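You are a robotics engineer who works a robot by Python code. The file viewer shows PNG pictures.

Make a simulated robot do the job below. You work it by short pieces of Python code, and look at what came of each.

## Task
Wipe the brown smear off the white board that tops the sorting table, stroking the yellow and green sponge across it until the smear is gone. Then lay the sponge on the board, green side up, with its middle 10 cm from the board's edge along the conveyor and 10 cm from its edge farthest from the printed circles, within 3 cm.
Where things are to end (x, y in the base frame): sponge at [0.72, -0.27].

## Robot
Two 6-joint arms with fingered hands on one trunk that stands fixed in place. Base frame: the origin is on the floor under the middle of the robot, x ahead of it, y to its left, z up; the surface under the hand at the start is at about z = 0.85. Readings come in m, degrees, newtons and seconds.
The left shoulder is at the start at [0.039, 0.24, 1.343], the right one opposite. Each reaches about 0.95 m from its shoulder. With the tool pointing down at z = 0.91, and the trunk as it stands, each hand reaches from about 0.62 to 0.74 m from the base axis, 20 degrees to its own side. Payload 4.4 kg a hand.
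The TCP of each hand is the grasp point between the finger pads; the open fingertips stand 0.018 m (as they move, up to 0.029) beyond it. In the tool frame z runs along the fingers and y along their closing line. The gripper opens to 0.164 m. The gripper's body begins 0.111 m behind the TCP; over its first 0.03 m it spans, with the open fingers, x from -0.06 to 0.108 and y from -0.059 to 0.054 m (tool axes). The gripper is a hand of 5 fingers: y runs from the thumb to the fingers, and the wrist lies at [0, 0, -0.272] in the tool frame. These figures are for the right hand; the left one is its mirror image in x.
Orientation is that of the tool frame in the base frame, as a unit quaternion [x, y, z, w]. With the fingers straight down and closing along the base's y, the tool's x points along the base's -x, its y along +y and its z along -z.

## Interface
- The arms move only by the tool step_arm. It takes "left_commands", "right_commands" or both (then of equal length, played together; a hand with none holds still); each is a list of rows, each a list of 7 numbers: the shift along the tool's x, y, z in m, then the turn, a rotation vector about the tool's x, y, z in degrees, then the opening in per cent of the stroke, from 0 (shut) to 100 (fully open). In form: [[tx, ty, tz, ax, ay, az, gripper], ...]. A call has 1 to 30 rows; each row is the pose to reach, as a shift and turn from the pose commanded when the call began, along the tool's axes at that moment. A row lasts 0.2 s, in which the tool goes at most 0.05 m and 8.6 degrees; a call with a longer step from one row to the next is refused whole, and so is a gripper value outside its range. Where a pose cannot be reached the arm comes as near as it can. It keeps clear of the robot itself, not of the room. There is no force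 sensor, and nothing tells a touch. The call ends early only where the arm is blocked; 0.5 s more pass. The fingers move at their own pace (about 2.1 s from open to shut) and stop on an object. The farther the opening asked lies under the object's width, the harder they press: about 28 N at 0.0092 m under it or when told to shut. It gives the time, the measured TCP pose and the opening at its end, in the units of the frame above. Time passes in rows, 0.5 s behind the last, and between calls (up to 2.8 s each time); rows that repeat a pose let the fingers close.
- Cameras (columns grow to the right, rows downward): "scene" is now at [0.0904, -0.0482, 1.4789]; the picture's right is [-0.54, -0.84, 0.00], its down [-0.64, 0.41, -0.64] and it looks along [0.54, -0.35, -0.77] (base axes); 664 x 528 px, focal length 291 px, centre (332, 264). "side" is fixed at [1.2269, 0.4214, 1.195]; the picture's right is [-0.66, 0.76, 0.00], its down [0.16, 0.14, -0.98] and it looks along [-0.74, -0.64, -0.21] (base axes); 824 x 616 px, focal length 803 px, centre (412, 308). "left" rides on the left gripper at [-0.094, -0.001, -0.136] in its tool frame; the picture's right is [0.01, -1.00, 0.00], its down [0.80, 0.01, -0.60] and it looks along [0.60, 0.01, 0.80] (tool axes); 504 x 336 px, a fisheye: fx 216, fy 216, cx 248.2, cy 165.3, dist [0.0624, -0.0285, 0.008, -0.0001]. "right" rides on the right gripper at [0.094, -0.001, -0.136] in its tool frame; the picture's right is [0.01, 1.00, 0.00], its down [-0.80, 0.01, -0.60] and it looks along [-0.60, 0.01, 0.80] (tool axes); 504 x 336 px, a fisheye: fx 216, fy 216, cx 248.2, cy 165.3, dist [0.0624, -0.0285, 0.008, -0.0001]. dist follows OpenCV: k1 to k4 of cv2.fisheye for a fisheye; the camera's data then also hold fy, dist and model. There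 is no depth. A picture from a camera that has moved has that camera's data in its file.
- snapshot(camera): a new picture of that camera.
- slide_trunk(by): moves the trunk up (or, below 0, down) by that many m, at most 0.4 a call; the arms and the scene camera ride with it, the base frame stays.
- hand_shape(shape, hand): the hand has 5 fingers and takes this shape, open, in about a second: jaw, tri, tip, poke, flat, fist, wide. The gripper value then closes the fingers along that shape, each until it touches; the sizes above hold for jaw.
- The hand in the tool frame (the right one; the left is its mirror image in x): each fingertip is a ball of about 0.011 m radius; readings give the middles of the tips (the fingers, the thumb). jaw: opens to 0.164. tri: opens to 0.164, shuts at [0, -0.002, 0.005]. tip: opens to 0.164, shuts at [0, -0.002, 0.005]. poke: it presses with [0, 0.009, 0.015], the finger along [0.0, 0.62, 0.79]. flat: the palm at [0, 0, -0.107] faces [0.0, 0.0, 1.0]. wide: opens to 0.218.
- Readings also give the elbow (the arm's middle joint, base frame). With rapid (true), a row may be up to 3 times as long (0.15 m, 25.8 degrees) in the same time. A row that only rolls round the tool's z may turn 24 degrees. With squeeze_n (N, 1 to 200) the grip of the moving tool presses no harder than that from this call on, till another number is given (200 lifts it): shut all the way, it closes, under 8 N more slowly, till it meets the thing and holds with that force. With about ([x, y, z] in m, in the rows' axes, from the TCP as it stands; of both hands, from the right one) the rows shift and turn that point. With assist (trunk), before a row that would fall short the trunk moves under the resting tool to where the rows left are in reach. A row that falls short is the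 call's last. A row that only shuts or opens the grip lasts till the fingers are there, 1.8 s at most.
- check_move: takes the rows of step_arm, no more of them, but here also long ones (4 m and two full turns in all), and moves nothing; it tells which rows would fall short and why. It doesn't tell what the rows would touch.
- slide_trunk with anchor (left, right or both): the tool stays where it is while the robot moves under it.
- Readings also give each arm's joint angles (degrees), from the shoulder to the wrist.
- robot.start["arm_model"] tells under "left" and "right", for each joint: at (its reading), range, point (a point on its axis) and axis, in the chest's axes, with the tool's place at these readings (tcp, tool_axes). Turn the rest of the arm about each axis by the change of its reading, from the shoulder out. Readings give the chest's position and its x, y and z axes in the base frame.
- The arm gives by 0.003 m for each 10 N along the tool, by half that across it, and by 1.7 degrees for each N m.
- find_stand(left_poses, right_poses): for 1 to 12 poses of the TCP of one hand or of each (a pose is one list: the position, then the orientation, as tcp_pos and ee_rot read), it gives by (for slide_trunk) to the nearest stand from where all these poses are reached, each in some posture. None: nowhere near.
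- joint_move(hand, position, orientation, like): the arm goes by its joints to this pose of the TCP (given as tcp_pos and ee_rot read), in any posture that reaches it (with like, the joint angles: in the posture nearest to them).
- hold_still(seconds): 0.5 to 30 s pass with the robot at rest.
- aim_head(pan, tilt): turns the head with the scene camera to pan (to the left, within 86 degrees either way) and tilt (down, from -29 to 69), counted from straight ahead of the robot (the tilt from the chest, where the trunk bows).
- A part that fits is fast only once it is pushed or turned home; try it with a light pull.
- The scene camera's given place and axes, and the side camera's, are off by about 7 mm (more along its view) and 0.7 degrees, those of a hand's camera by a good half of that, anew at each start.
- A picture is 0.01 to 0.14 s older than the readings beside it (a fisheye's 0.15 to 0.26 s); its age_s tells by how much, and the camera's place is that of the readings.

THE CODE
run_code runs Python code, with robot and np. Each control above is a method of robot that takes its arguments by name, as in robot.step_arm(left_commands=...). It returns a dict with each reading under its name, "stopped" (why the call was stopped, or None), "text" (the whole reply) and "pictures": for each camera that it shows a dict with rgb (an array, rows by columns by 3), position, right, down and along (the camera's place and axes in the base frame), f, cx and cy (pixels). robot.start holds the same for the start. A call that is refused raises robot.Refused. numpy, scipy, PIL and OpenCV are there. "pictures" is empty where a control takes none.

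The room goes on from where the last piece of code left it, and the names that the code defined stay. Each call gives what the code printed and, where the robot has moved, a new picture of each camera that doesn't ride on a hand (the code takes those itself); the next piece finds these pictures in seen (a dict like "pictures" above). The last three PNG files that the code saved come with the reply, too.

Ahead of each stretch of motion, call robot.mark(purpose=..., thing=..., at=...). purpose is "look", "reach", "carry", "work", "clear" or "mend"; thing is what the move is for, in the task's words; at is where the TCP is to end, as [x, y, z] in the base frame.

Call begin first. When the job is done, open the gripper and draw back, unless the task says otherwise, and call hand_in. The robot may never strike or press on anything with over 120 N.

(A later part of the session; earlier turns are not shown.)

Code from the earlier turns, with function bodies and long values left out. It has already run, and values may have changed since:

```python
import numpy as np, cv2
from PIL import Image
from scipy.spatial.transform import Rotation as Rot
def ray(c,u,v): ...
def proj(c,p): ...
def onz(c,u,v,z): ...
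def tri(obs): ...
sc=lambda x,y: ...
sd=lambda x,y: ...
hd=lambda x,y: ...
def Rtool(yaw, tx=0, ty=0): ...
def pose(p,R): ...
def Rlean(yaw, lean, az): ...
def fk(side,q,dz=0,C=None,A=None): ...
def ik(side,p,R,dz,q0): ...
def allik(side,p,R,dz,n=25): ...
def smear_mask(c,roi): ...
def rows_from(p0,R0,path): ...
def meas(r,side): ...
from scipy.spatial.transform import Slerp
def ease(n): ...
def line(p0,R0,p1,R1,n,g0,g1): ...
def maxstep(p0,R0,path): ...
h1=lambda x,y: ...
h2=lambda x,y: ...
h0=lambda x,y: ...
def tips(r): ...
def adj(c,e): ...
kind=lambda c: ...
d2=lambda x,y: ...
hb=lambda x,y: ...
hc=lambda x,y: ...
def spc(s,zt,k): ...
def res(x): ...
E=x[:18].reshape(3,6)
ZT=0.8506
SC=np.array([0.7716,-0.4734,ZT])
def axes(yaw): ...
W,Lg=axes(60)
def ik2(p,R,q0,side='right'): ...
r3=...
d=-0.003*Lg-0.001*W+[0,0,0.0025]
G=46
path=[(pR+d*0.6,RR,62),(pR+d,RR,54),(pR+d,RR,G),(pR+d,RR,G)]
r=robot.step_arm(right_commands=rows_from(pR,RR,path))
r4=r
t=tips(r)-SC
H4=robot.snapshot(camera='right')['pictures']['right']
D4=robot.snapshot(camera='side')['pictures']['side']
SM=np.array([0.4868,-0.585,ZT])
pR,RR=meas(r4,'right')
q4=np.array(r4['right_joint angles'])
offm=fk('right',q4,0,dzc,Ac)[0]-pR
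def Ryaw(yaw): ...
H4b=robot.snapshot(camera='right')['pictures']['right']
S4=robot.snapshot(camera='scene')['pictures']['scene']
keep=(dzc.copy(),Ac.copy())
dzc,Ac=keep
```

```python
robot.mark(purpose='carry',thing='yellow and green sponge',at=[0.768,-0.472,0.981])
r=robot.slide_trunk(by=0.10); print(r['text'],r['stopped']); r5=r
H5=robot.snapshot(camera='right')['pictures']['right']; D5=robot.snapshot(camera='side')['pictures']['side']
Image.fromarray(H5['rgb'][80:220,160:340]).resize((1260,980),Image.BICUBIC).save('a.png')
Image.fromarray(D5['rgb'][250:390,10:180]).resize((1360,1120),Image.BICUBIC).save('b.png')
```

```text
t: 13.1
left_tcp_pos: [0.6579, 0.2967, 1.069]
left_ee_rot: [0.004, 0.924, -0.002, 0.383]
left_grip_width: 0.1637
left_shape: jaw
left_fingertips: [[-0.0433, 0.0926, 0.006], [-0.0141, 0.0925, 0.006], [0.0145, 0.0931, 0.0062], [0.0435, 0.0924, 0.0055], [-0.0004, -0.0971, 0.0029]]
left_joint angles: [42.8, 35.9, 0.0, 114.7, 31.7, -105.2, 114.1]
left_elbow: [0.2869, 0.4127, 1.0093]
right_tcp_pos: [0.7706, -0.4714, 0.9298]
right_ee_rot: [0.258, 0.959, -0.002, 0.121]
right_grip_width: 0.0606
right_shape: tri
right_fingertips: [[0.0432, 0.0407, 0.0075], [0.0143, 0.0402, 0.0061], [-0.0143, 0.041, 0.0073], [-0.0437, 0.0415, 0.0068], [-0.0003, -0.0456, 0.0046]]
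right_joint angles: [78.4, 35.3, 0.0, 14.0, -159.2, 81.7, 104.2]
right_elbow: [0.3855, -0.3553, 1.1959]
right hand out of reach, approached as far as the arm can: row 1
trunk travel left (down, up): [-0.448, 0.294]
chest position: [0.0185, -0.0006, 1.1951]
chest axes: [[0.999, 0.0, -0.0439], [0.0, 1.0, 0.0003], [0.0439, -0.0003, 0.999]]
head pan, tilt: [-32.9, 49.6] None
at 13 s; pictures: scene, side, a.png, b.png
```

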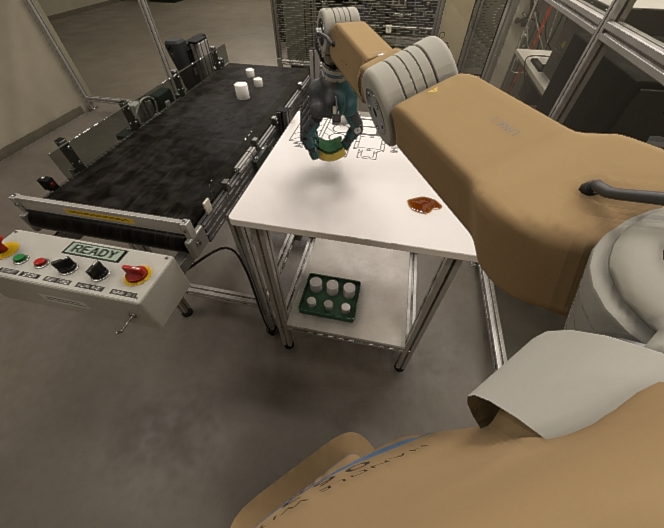

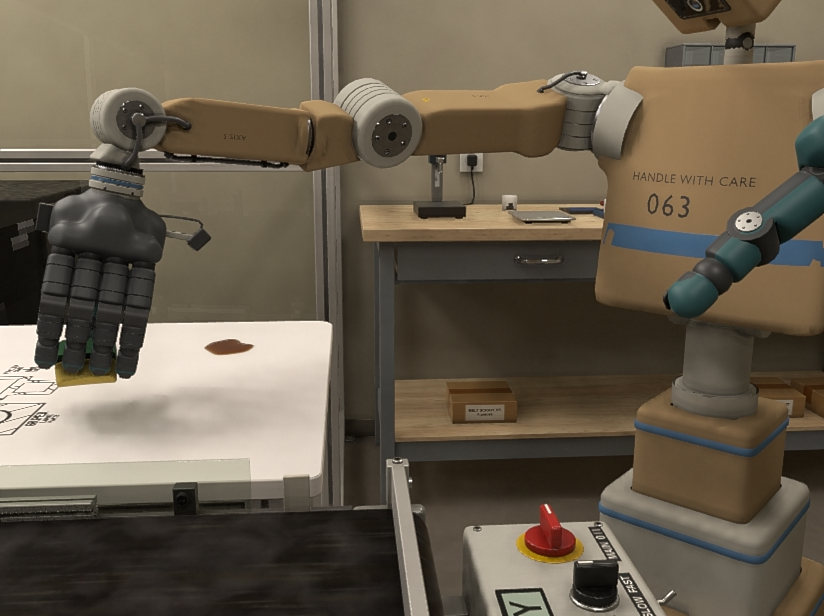

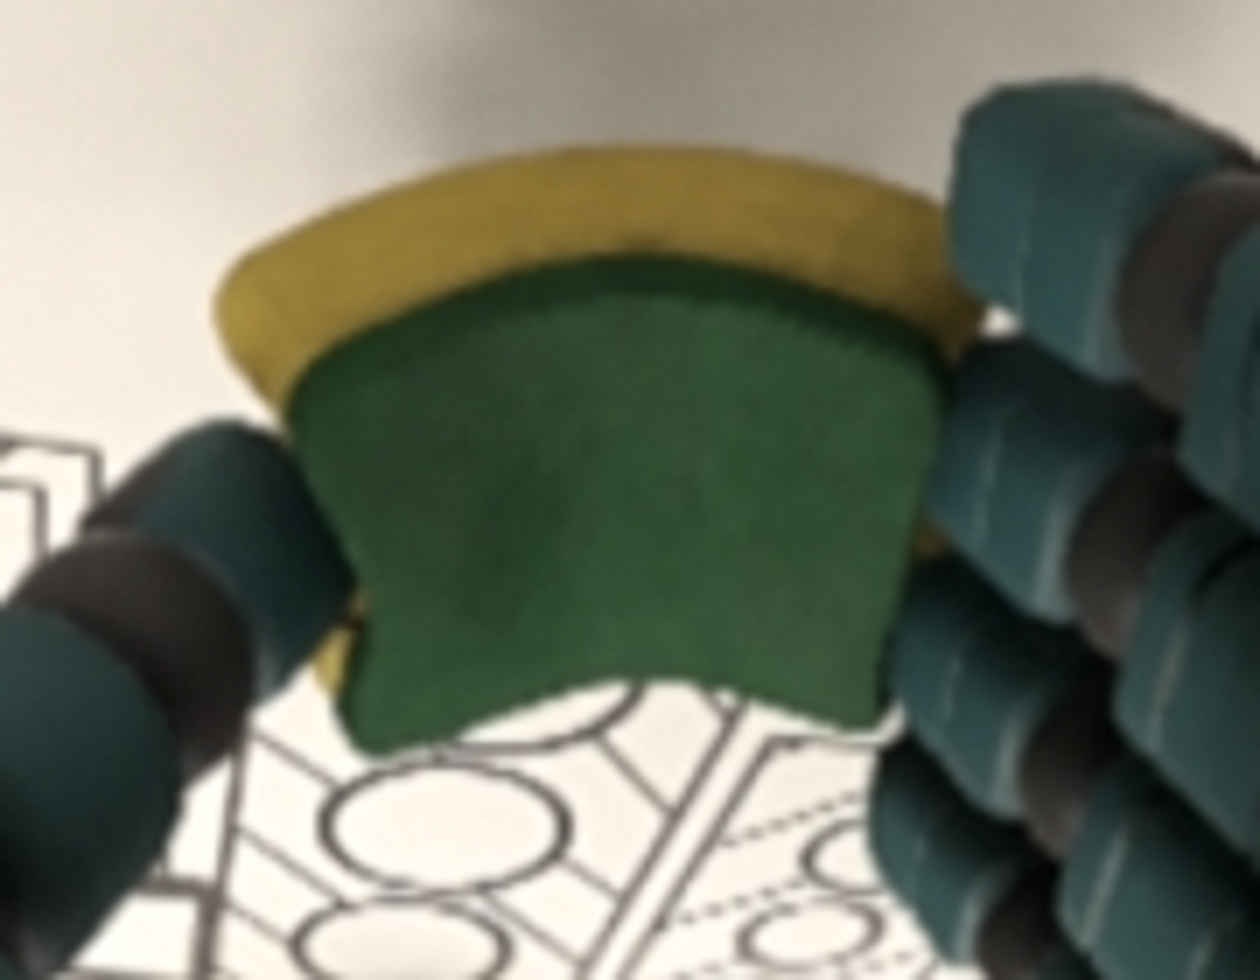

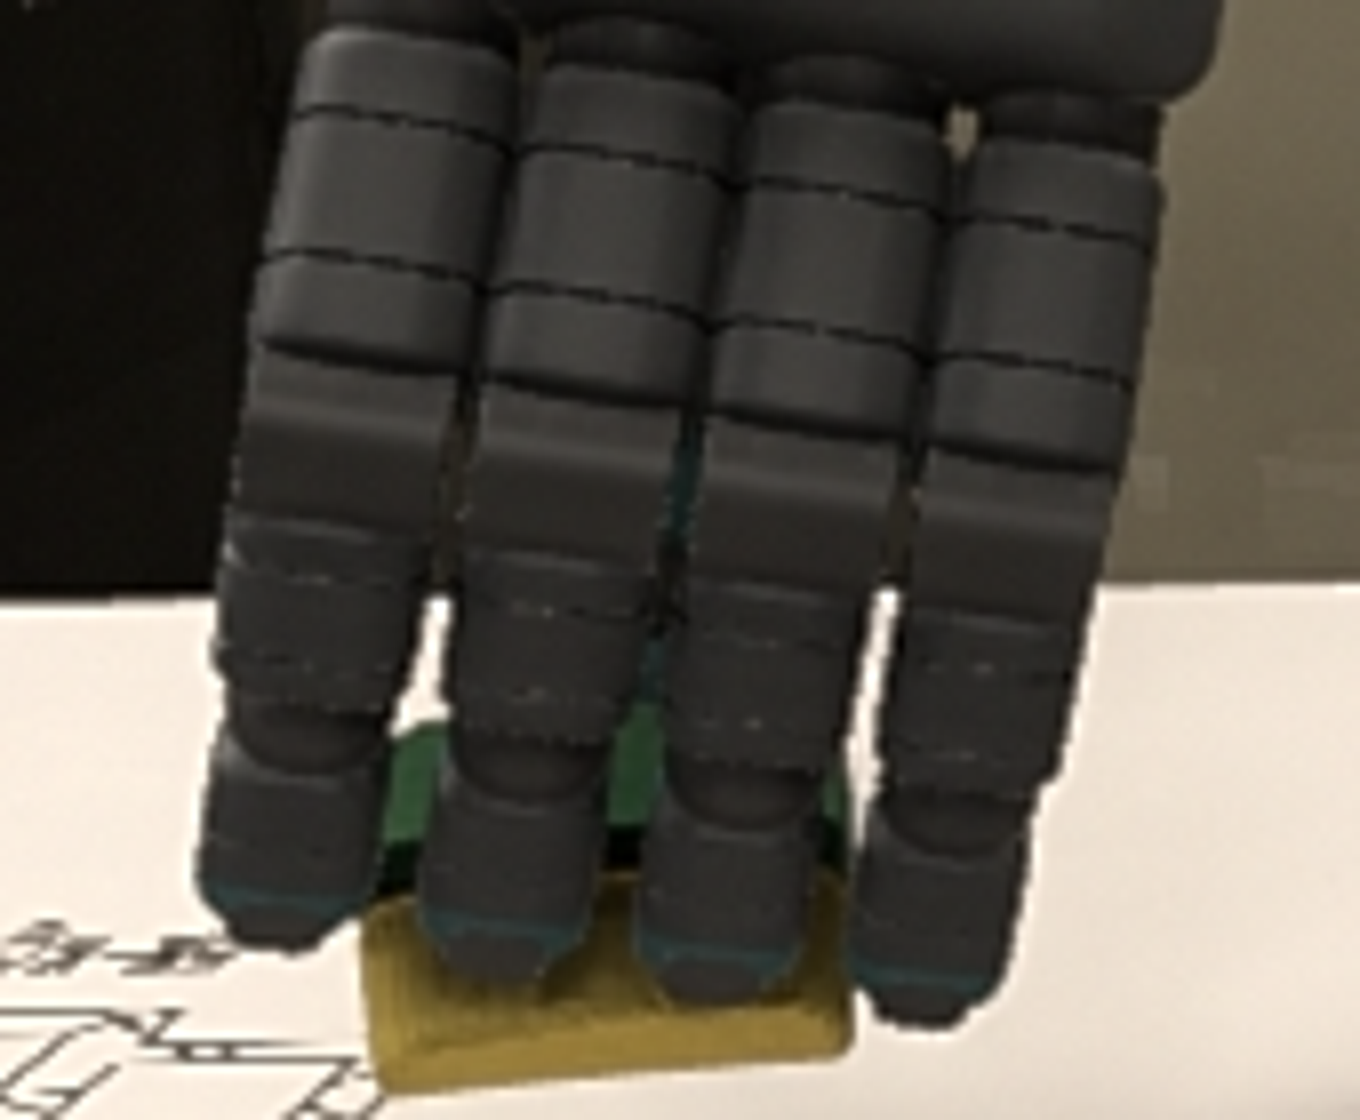

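```python
R4=meas(r4,'right')[1]
def Ryaw(yaw): return Rot.from_rotvec([0,0,yaw-60],degrees=True)*R4
pR,RR=meas(r5,'right')
YW=35; w,l=axes(YW); Rw=Ryaw(YW)
def wp(a,b,h): return SM+a*l+(b-0.004)*w+[0,0,h]
p1=wp(0.092,0.013,0.034)
n=9; sl=Slerp([0,1],Rot.concatenate([RR,Rw])); carry=[]
for s in ease(n):
    sh=1-(1-s)**1.3; sz=s**3
    carry.append((pR+(p1-pR)*[sh,sh,sz],sl(min(1,sh)),G))
print(np.array([a[0] for a in carry]),maxstep(pR,RR,carry))
test=carry+[(wp(a,b,0.029),Rw,G) for a,b in ((0.05,0.013),(0,0.013),(-0.065,0.013),(-0.065,-0.013),(0,-0.013),(0.095,-0.013))]
print(robot.check_move(right_commands=rows_from(pR,RR,test))['text'])
dzc=np.array(r5['chest position']); Ac=np.array(r5['chest axes']).T
for p,R,g in test[8:]:
    q,e=ik2(p+offm,R,[20,70,0,90,-120,90,140]); print(np.round(q),round(e,4))
```

```text
[[ 0.7647 -0.4734  0.9298]
 [ 0.7365 -0.4828  0.9297]
 [ 0.7001 -0.4951  0.9288]
 [ 0.6657 -0.5066  0.9263]
 [ 0.634  -0.5172  0.9212]
 [ 0.6055 -0.5268  0.9127]
 [ 0.5814 -0.5349  0.8999]
 [ 0.5687 -0.5391  0.8874]
 [ 0.5673 -0.5396  0.8846]] (np.float64(0.038453755580029225), np.float64(4.466210662287851))
every row is in reach
right fingertips at the last pose, as now bent (base frame): [[0.56, -0.459, 0.866], [0.576, -0.482, 0.874], [0.592, -0.504, 0.881], [0.607, -0.527, 0.888], [0.512, -0.543, 0.874]]
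[  30.   53.    0.   87. -137.  105.  149.] 0.0
[  23.   60.    0.   91. -129.  101.  151.] 0.0
[  14.   70.    0.   95. -120.   94.  153.] 0.0
[  -2.   87.    0.   98. -105.   77.  154.] 0.0
[  -8.   92.    0.  104. -102.   71.  159.] 0.0
[  11.   72.    0.  101. -118.   93.  157.] 0.0
[  28.   52.    0.   93. -137.  107.  152.] 0.0
at 13 s; pictures: scene, side
```

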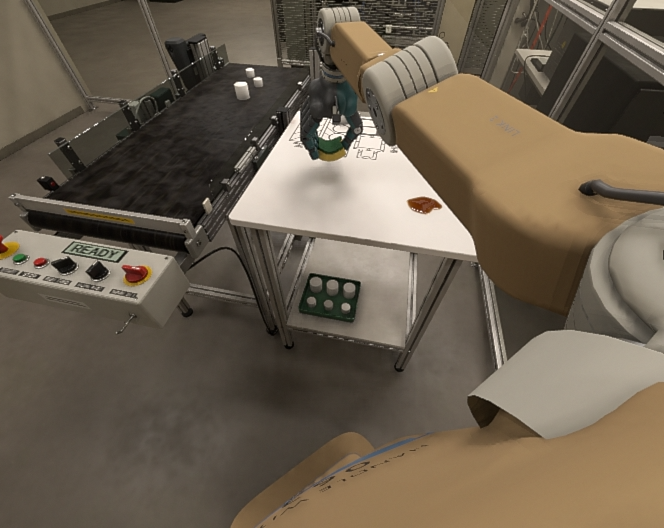

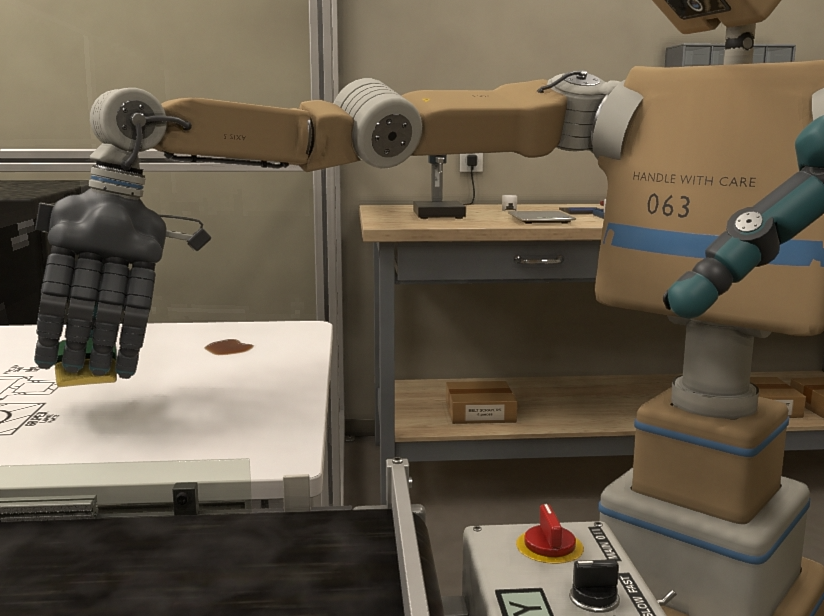

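```python
robot.mark(purpose='carry',thing='yellow and green sponge',at=[float(a) for a in p1])
r=robot.step_arm(right_commands=rows_from(pR,RR,carry)); print(r['text'],r['stopped']); r6=r
p,R=meas(r,'right'); print('err',p-p1,(Rw.inv()*R).as_rotvec(degrees=True)); print('tip h',tips(r)[:,2]-ZT)
H6=robot.snapshot(camera='right')['pictures']['right']; D6=robot.snapshot(camera='side')['pictures']['side']
Image.fromarray(H6['rgb']).resize((1512,1008),Image.LANCZOS).save('a.png')
Image.fromarray(D6['rgb'][280:400,130:300]).resize((1360,960),Image.BICUBIC).save('b.png')
```

```text
t: 15.4
left_tcp_pos: [0.6569, 0.2954, 1.0715]
left_ee_rot: [0.004, 0.923, -0.002, 0.385]
left_grip_width: 0.1637
left_shape: jaw
left_fingertips: [[-0.0433, 0.0926, 0.006], [-0.0141, 0.0925, 0.006], [0.0145, 0.0931, 0.0062], [0.0435, 0.0924, 0.0055], [-0.0004, -0.0971, 0.0029]]
left_joint angles: [42.9, 35.8, 0.0, 114.3, 31.7, -104.9, 113.9]
left_elbow: [0.2882, 0.4131, 1.0131]
right_tcp_pos: [0.5658, -0.5382, 0.8865]
right_ee_rot: [0.46, 0.878, -0.03, 0.128]
right_grip_width: 0.0603
right_shape: tri
right_fingertips: [[0.0432, 0.0407, 0.0075], [0.0143, 0.0402, 0.0061], [-0.0143, 0.041, 0.0073], [-0.0437, 0.0415, 0.0068], [-0.0003, -0.0456, 0.0046]]
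right_joint angles: [29.4, 53.4, 0.0, 89.1, -136.8, 104.7, 149.7]
right_elbow: [0.1996, -0.5106, 1.0328]
right joints allow a turn about the tool's z of: [20.0, -320.0]
trunk travel left (down, up): [-0.448, 0.294]
chest position: [0.0168, -0.0006, 1.1957]
chest axes: [[0.9991, 0.0, -0.0419], [0.0, 1.0, 0.001], [0.0419, -0.001, 0.9991]]
head pan, tilt: [-32.9, 49.6] None
err [-0.0015  0.0014  0.0019] [-0.0964 -0.7443  0.2557]
tip h [0.0204 0.029  0.0351 0.0431 0.0286]
at 15 s; pictures: scene, side, a.png, b.png
```

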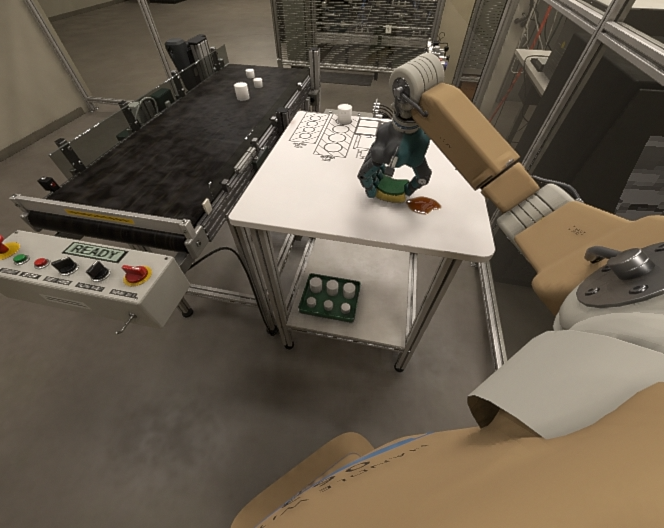

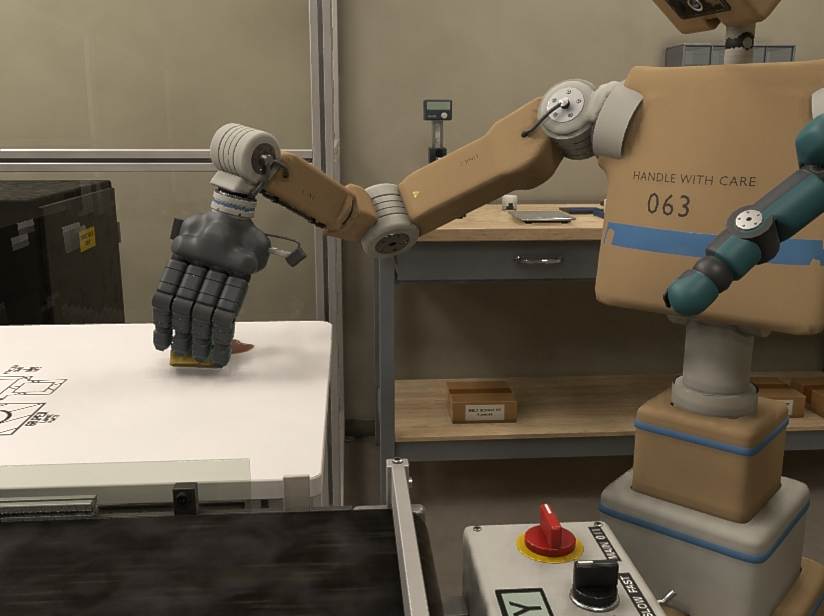

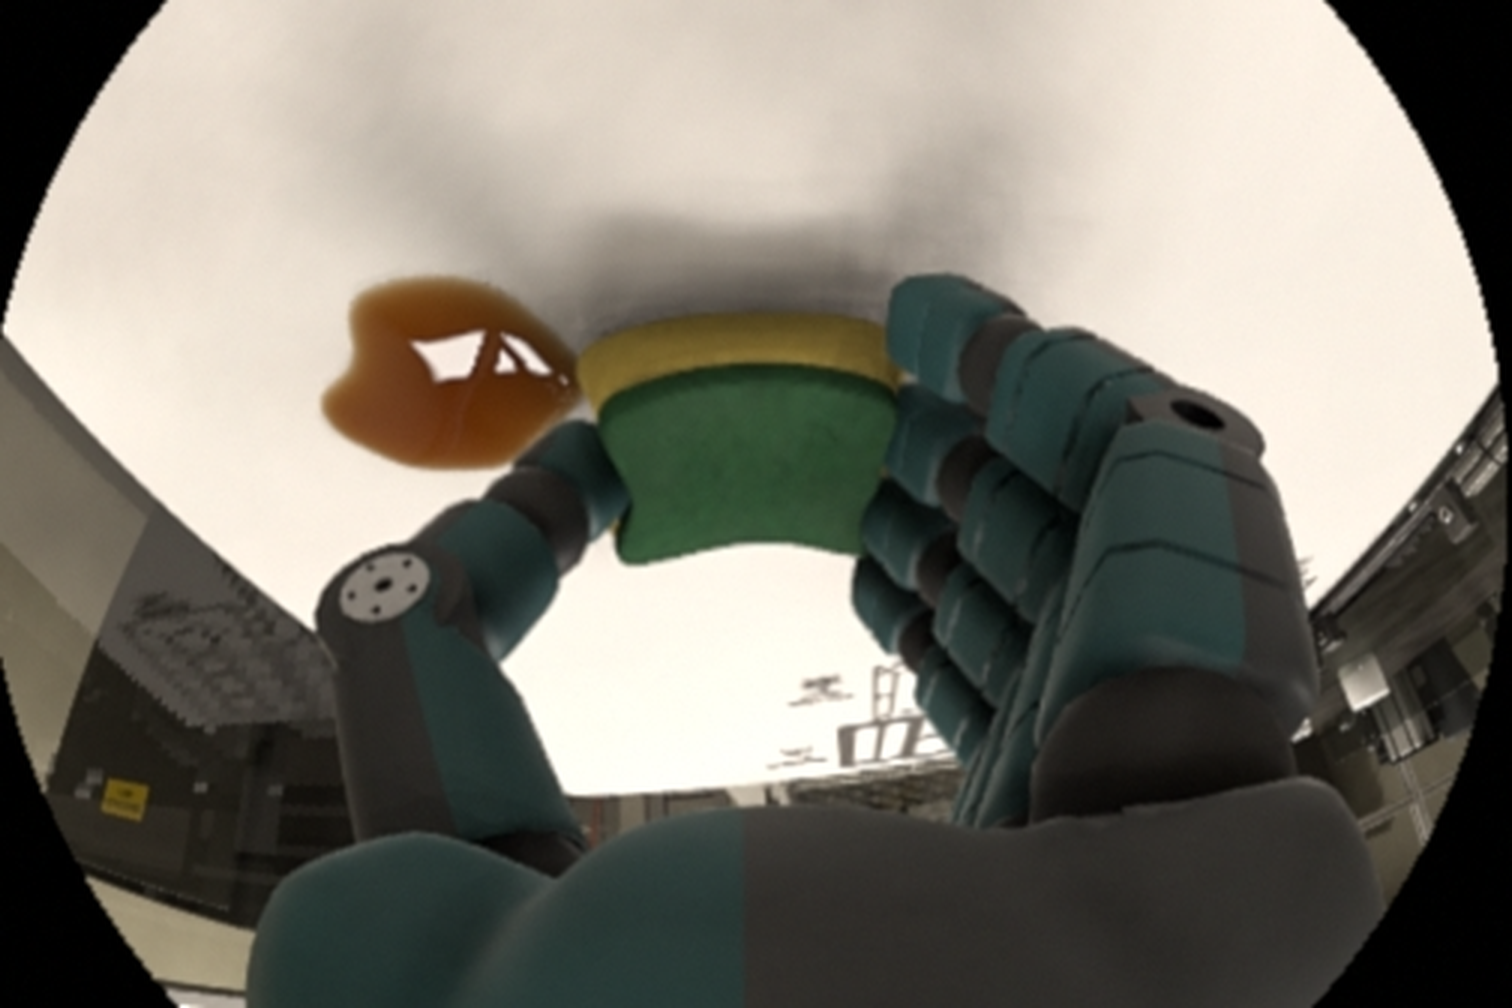

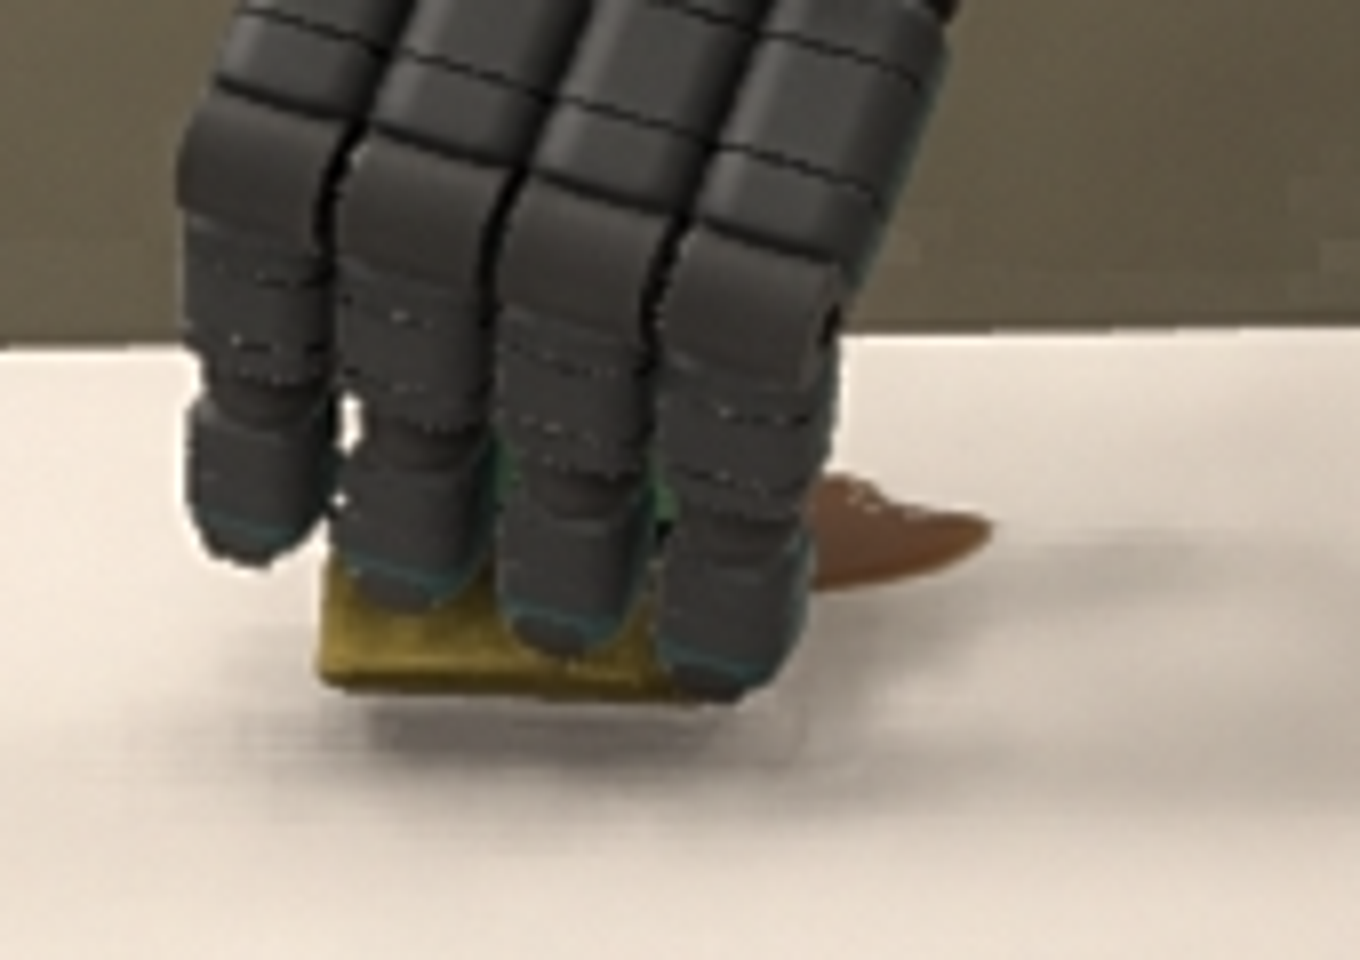

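```python
pR,RR=meas(r6,'right')
cur=dict(a=0.092,b=0.013,h=0.034)   # nominal, as commanded
def loop(a0,a1,b0,bout,bback,h0,h,n=18):
    pts=[]
    for i in range(1,n+1):
        ph=i/n; a=a1+(a0-a1)*(1+np.cos(2*np.pi*ph))/2
        b=b0+(bout-b0)*min(1,i/2)
        s=np.clip((ph-0.39)/0.22,0,1); s=s*s*(3-2*s); b=b+(bback-bout)*s
        pts.append((a,b,h0+(h-h0)*min(1,i/2)))
    return pts
def play(pts,R1=None):
    p0=wp(cur['a'],cur['b'],cur['h'])
    rows=rows_from(p0,Rw,[(wp(*q),Rw,G) for q in pts])
    c=robot.check_move(right_commands=rows)
    assert 'every row' in c['text'],c['text']
    robot.mark(purpose='work',thing='brown smear',at=[float(v) for v in wp(*pts[-1])])
    r=robot.step_arm(right_commands=rows)
    cur.update(zip('abh',pts[-1]))
    p,R=meas(r,'right'); print(r['stopped'],r['t'],'tcp',p,'err',p-wp(*pts[-1]),(Rw.inv()*R).as_rotvec(degrees=True),'grip',r['right_grip_width'],'tip h',tips(r)[:,2]-ZT)
    if 'reach' in r['text'] or r['stopped']: print(r['text'])
    return r
def look():
    h=robot.snapshot(camera='right')['pictures']['right']; d=robot.snapshot(camera='side')['pictures']['side']; s=robot.snapshot(camera='scene')['pictures']['scene']
    Image.fromarray(h['rgb']).resize((1512,1008),Image.LANCZOS).save('a.png')
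    Image.fromarray(d['rgb'][290:410,130:340]).resize((1260,720),Image.BICUBIC).save('b.png')
    Image.fromarray(s['rgb'][150:260,340:500]).resize((1280,880),Image.BICUBIC).save('c.png')
    return h,d,s
r7=play(loop(0.092,-0.062,0.013,0.013,-0.013,0.034,0.0285))
H7,D7,S7=look()
```

```text
None 19.4 tcp [ 0.5488 -0.5188  0.8803] err [-0.0036 -0.0005  0.0012] [ 0.0139 -0.0202  0.2118] grip 0.0623 tip h [0.0155 0.0213 0.0298 0.0366 0.0221]
at 19 s; pictures: scene, side, a.png, b.png, c.png
```

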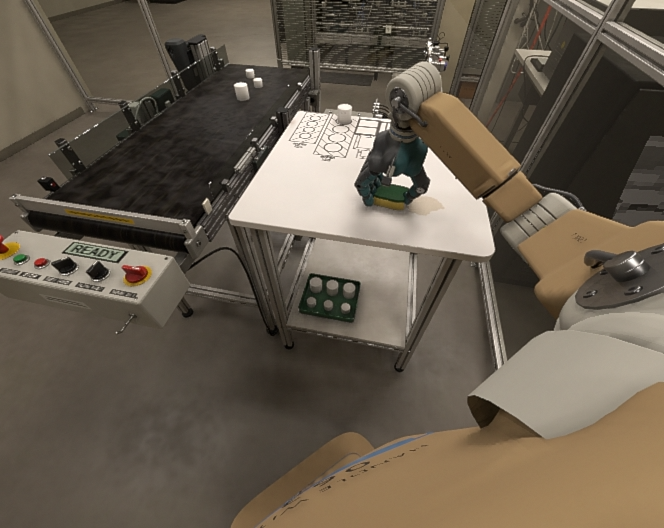

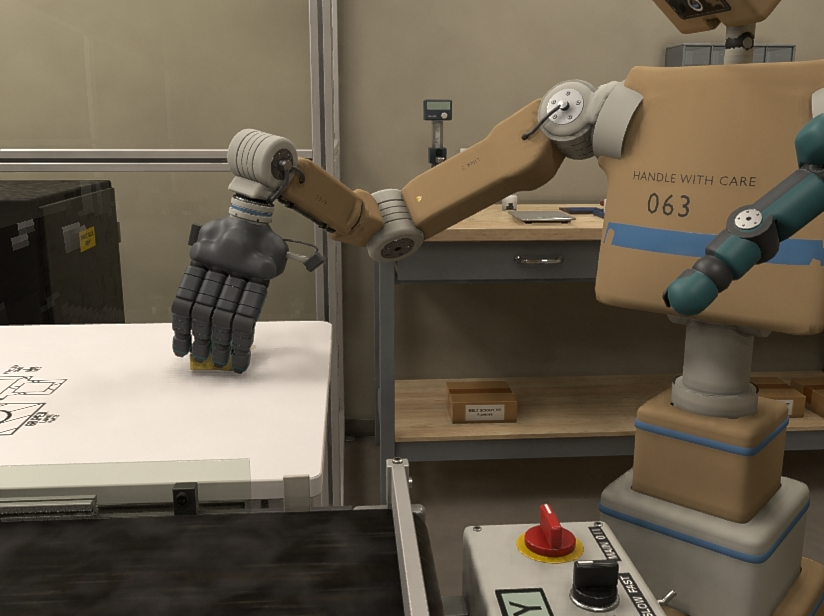

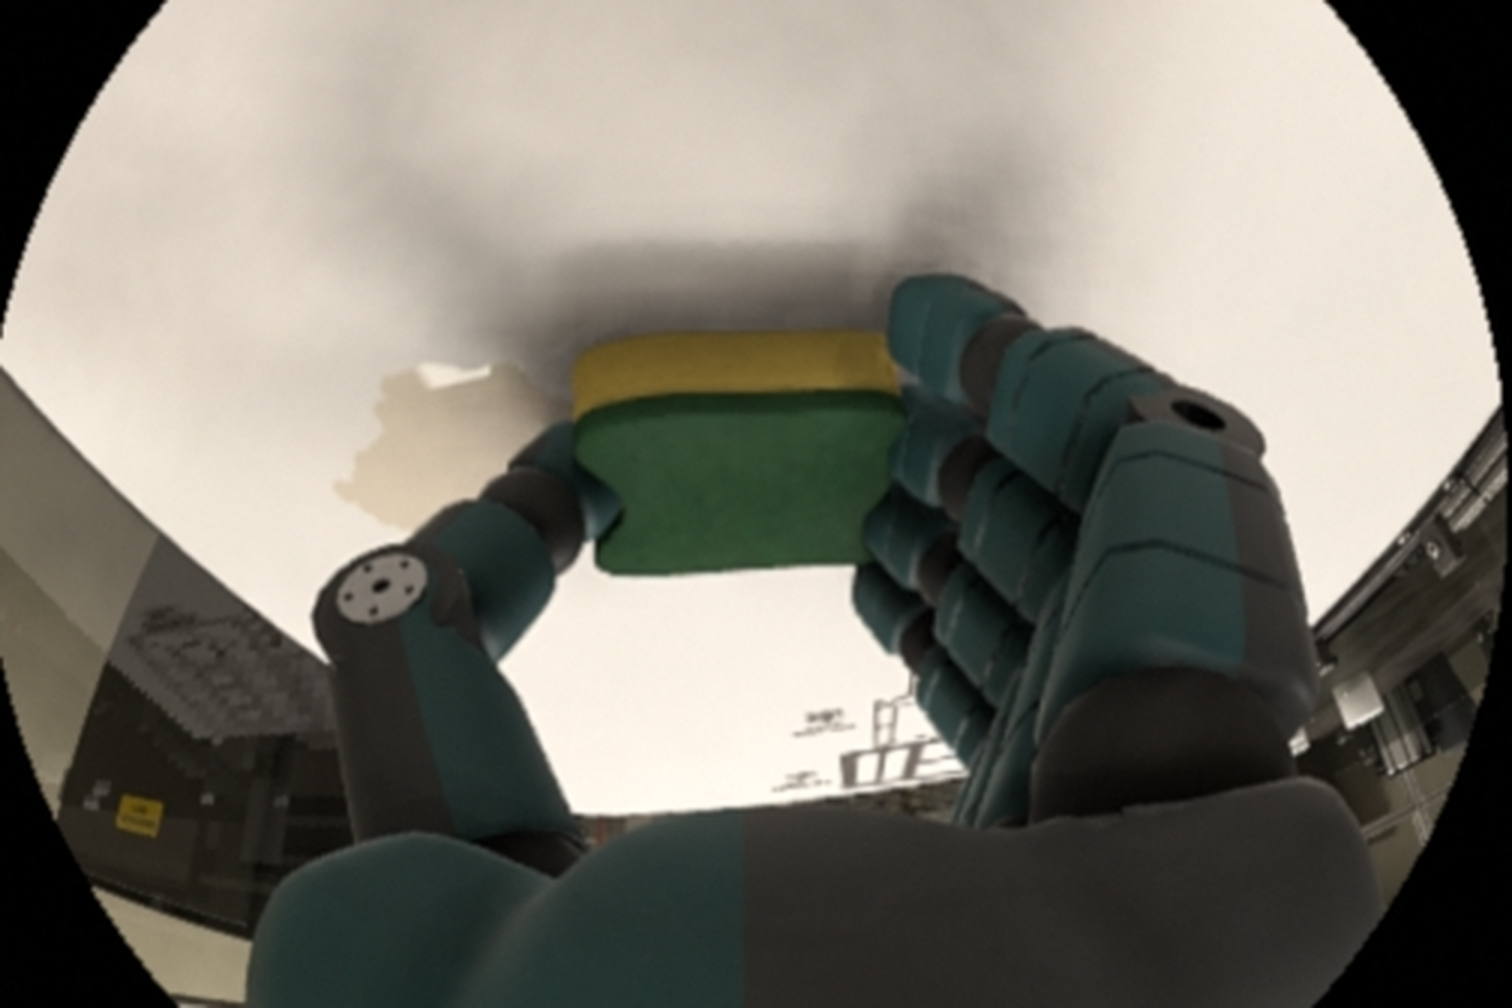

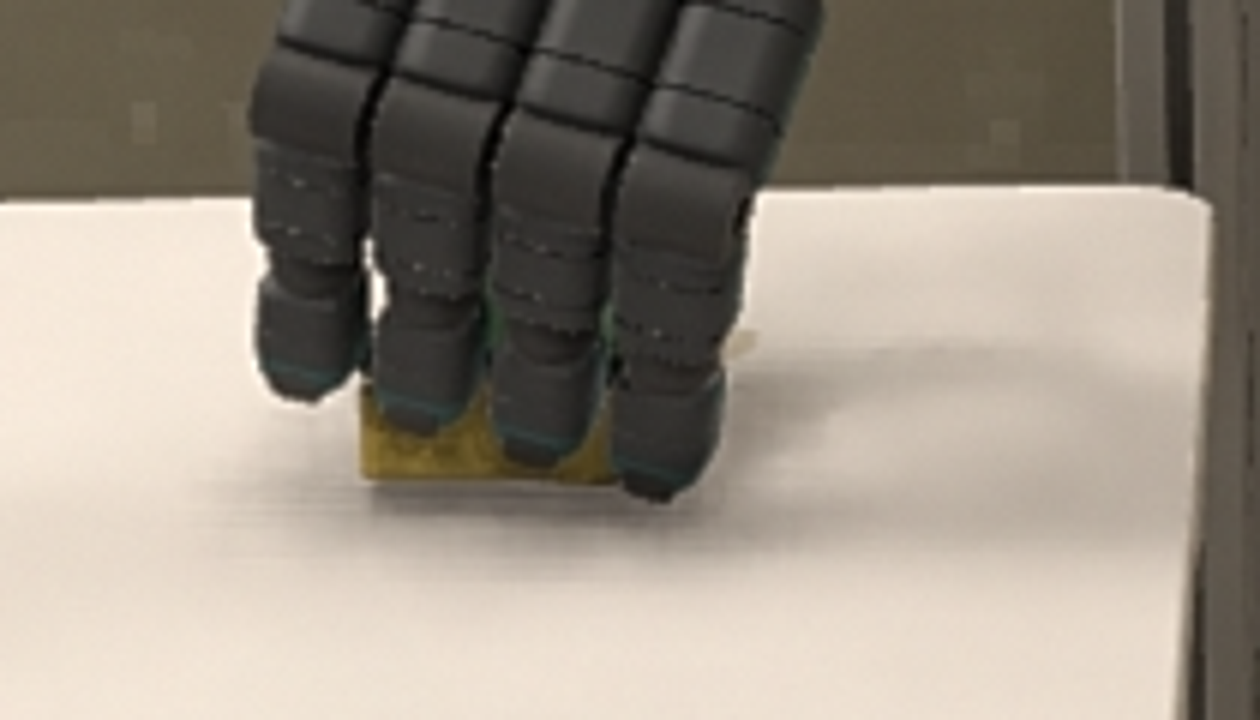

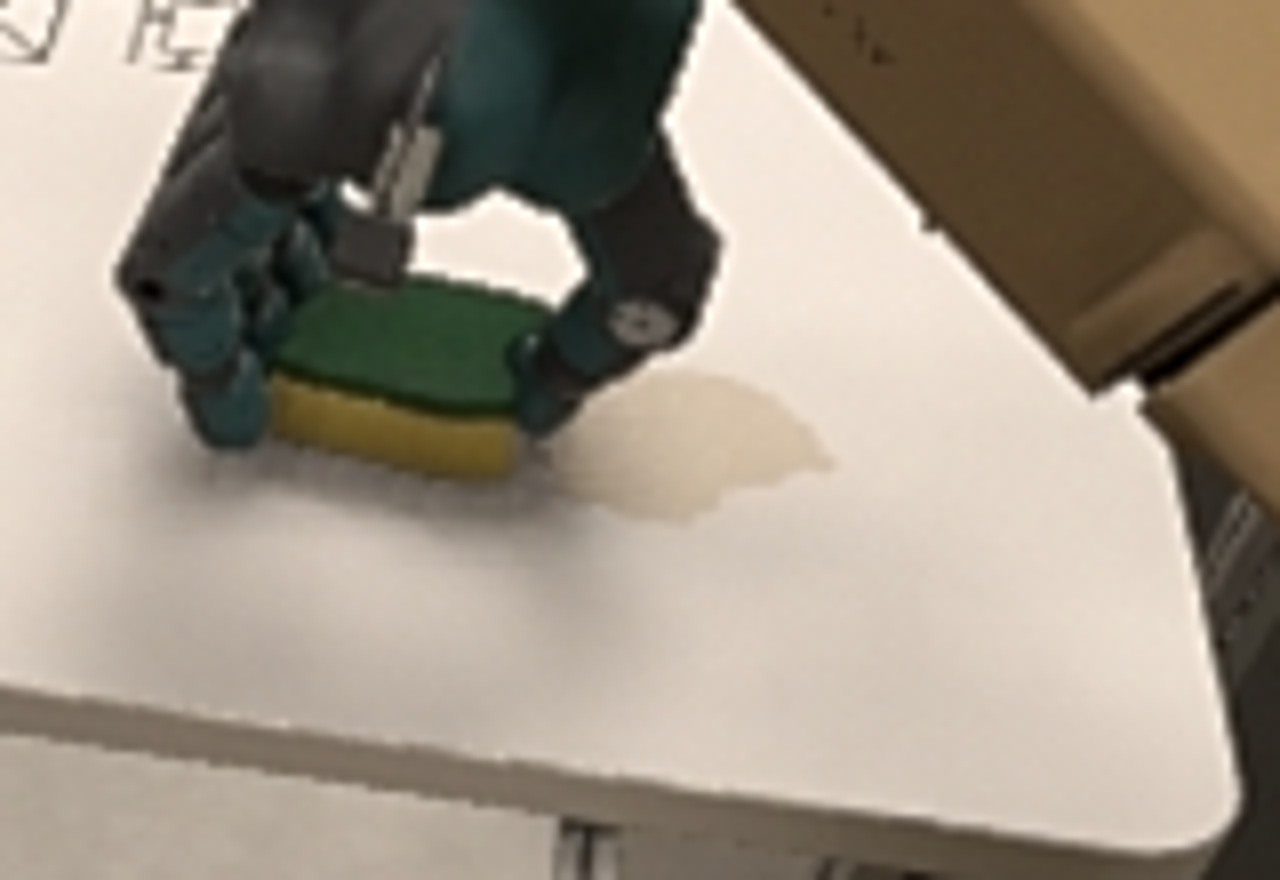

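```python
def topview(c,k,ar=(-0.12,0.16),br=(-0.1,0.1),res=0.0004):
    ca=adj(c,E[k]); A,B=np.meshgrid(np.arange(ar[1],ar[0],-res),np.arange(br[1],br[0],-res))
    Pn=SM+A[...,None]*l+B[...,None]*w; d=Pn-ca['position']; X,Y,Z=d@ca['right'],d@ca['down'],d@ca['along']
    if c.get('model')=='fisheye':
        rr=np.hypot(X,Y); th=np.arctan2(rr,Z); kk=c['dist']; td=th*(1+kk[0]*th**2+kk[1]*th**4+kk[2]*th**6+kk[3]*th**8); U,V=c['cx']+c['f']*td*X/rr,c['cy']+c['f']*td*Y/rr
    else: U,V=c['cx']+c['f']*X/Z,c['cy']+c['f']*Y/Z
    im=cv2.remap(c['rgb'],U.astype(np.float32),V.astype(np.float32),cv2.INTER_CUBIC)
    f=im.astype(float); ch=(f[...,0]-f[...,2])/(f.sum(-1)/3+5); ch=cv2.GaussianBlur(ch,(0,0),2)
    m=np.median(ch); g=np.clip((ch-m)*1200+80,0,255).astype(np.uint8); g=np.dstack([g]*3)
    out=[]
    for I in (im.copy(),g.copy()):
        for a in np.arange(-0.1,0.16,0.05):
            for b in np.arange(-0.05,0.06,0.05): cv2.drawMarker(I,(int((ar[1]-a)/res),int((br[1]-b)/res)),(255,0,0) if abs(a)+abs(b)>1e-6 else (0,0,255),cv2.MARKER_CROSS,8,1)
        out.append(I)
    return np.hstack(out)
Image.fromarray(np.vstack([topview(S7,2),topview(H7,0),topview(H6,0)])).save('a.png')
```

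```text
at 19 s; pictures: a.png
```

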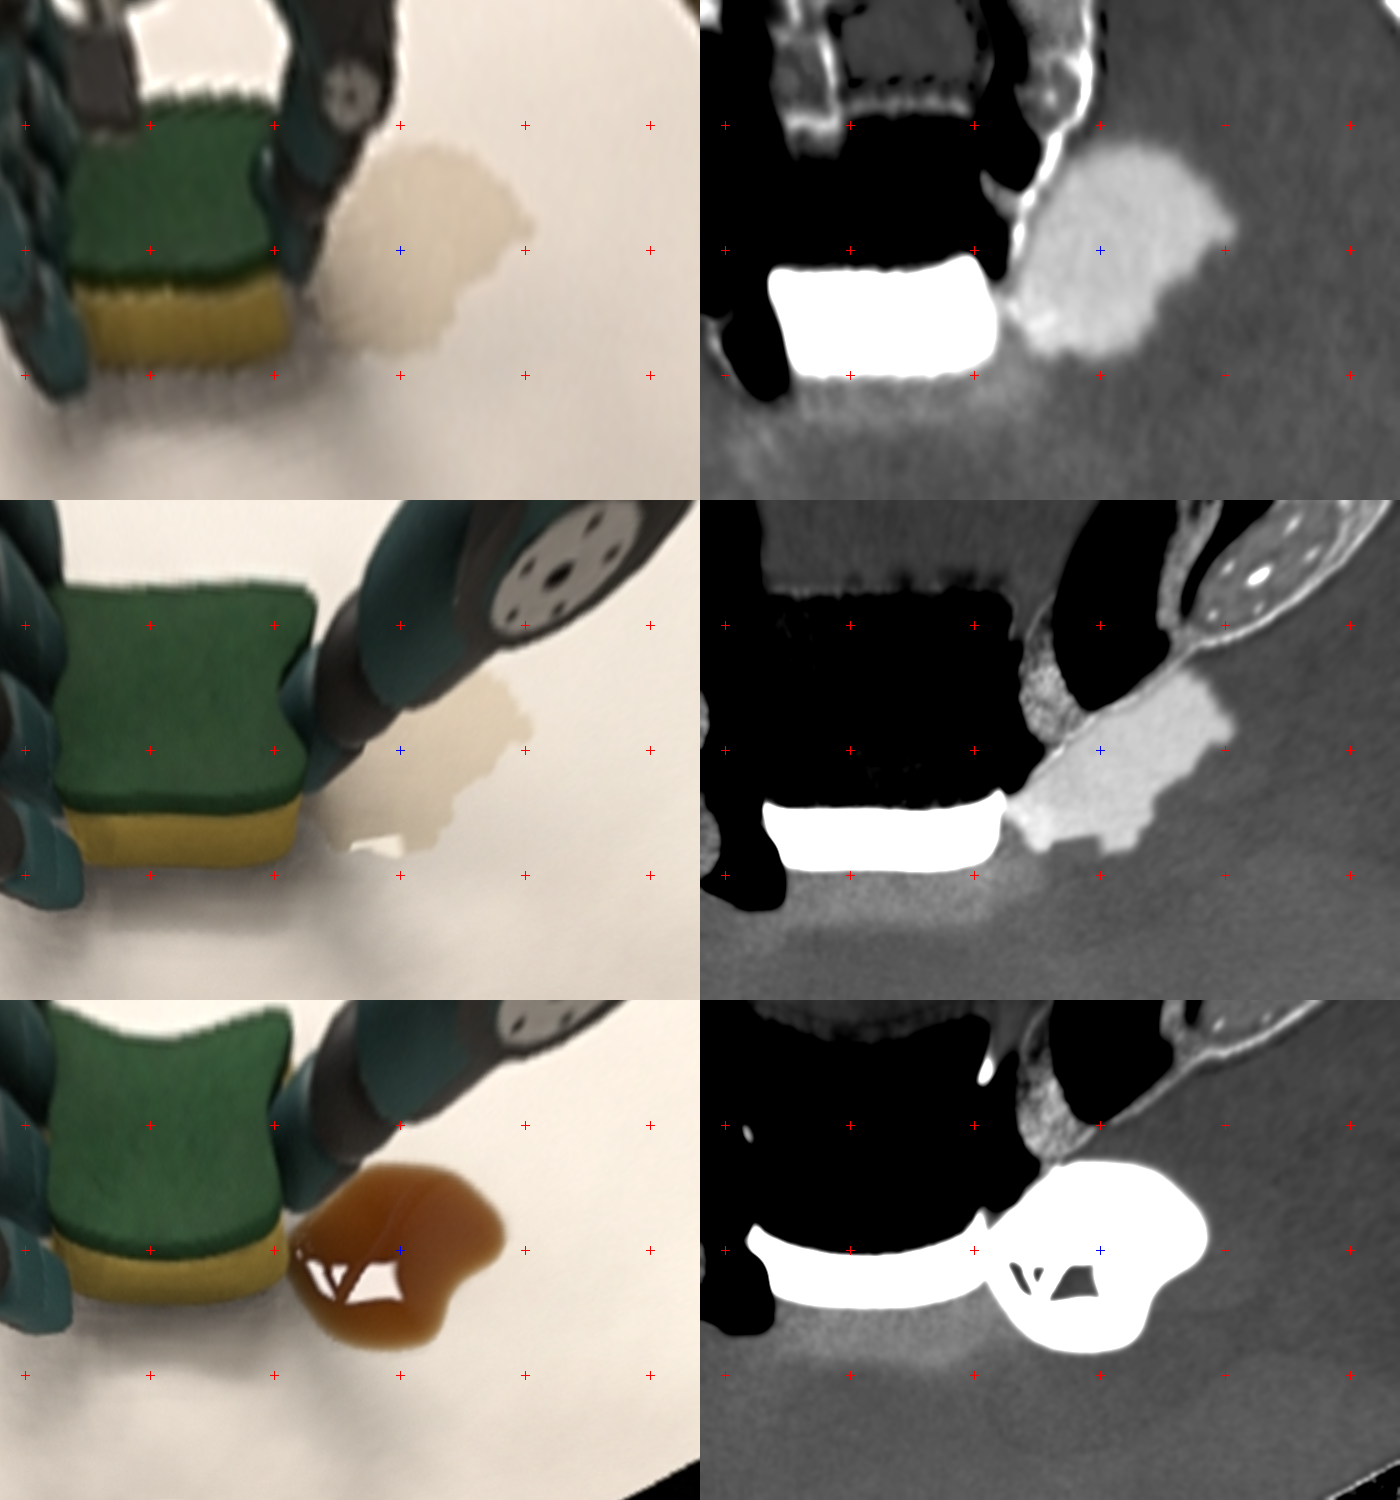

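```python
pts=loop(0.092,-0.066,-0.013,0.021,-0.013,0.0285,0.028)
# ease into the far lane over three rows
pts=[(a,(-0.013+0.034*[0.3,0.7,0.95][i]) if i<3 else b,h) for i,(a,b,h) in enumerate(pts)]
r8=play(pts)
H8,D8,S8=look()
Image.fromarray(np.vstack([topview(S8,2),topview(H8,0)])).save('b.png')
```

```text
None 23.4 tcp [ 0.5487 -0.5177  0.8779] err [-0.0037  0.0006 -0.0007] [ 0.0139 -0.0202  0.2118] grip 0.0619 tip h [0.0131 0.0189 0.0274 0.0342 0.0197]
at 23 s; pictures: scene, side, a.png, c.png, b.png
```

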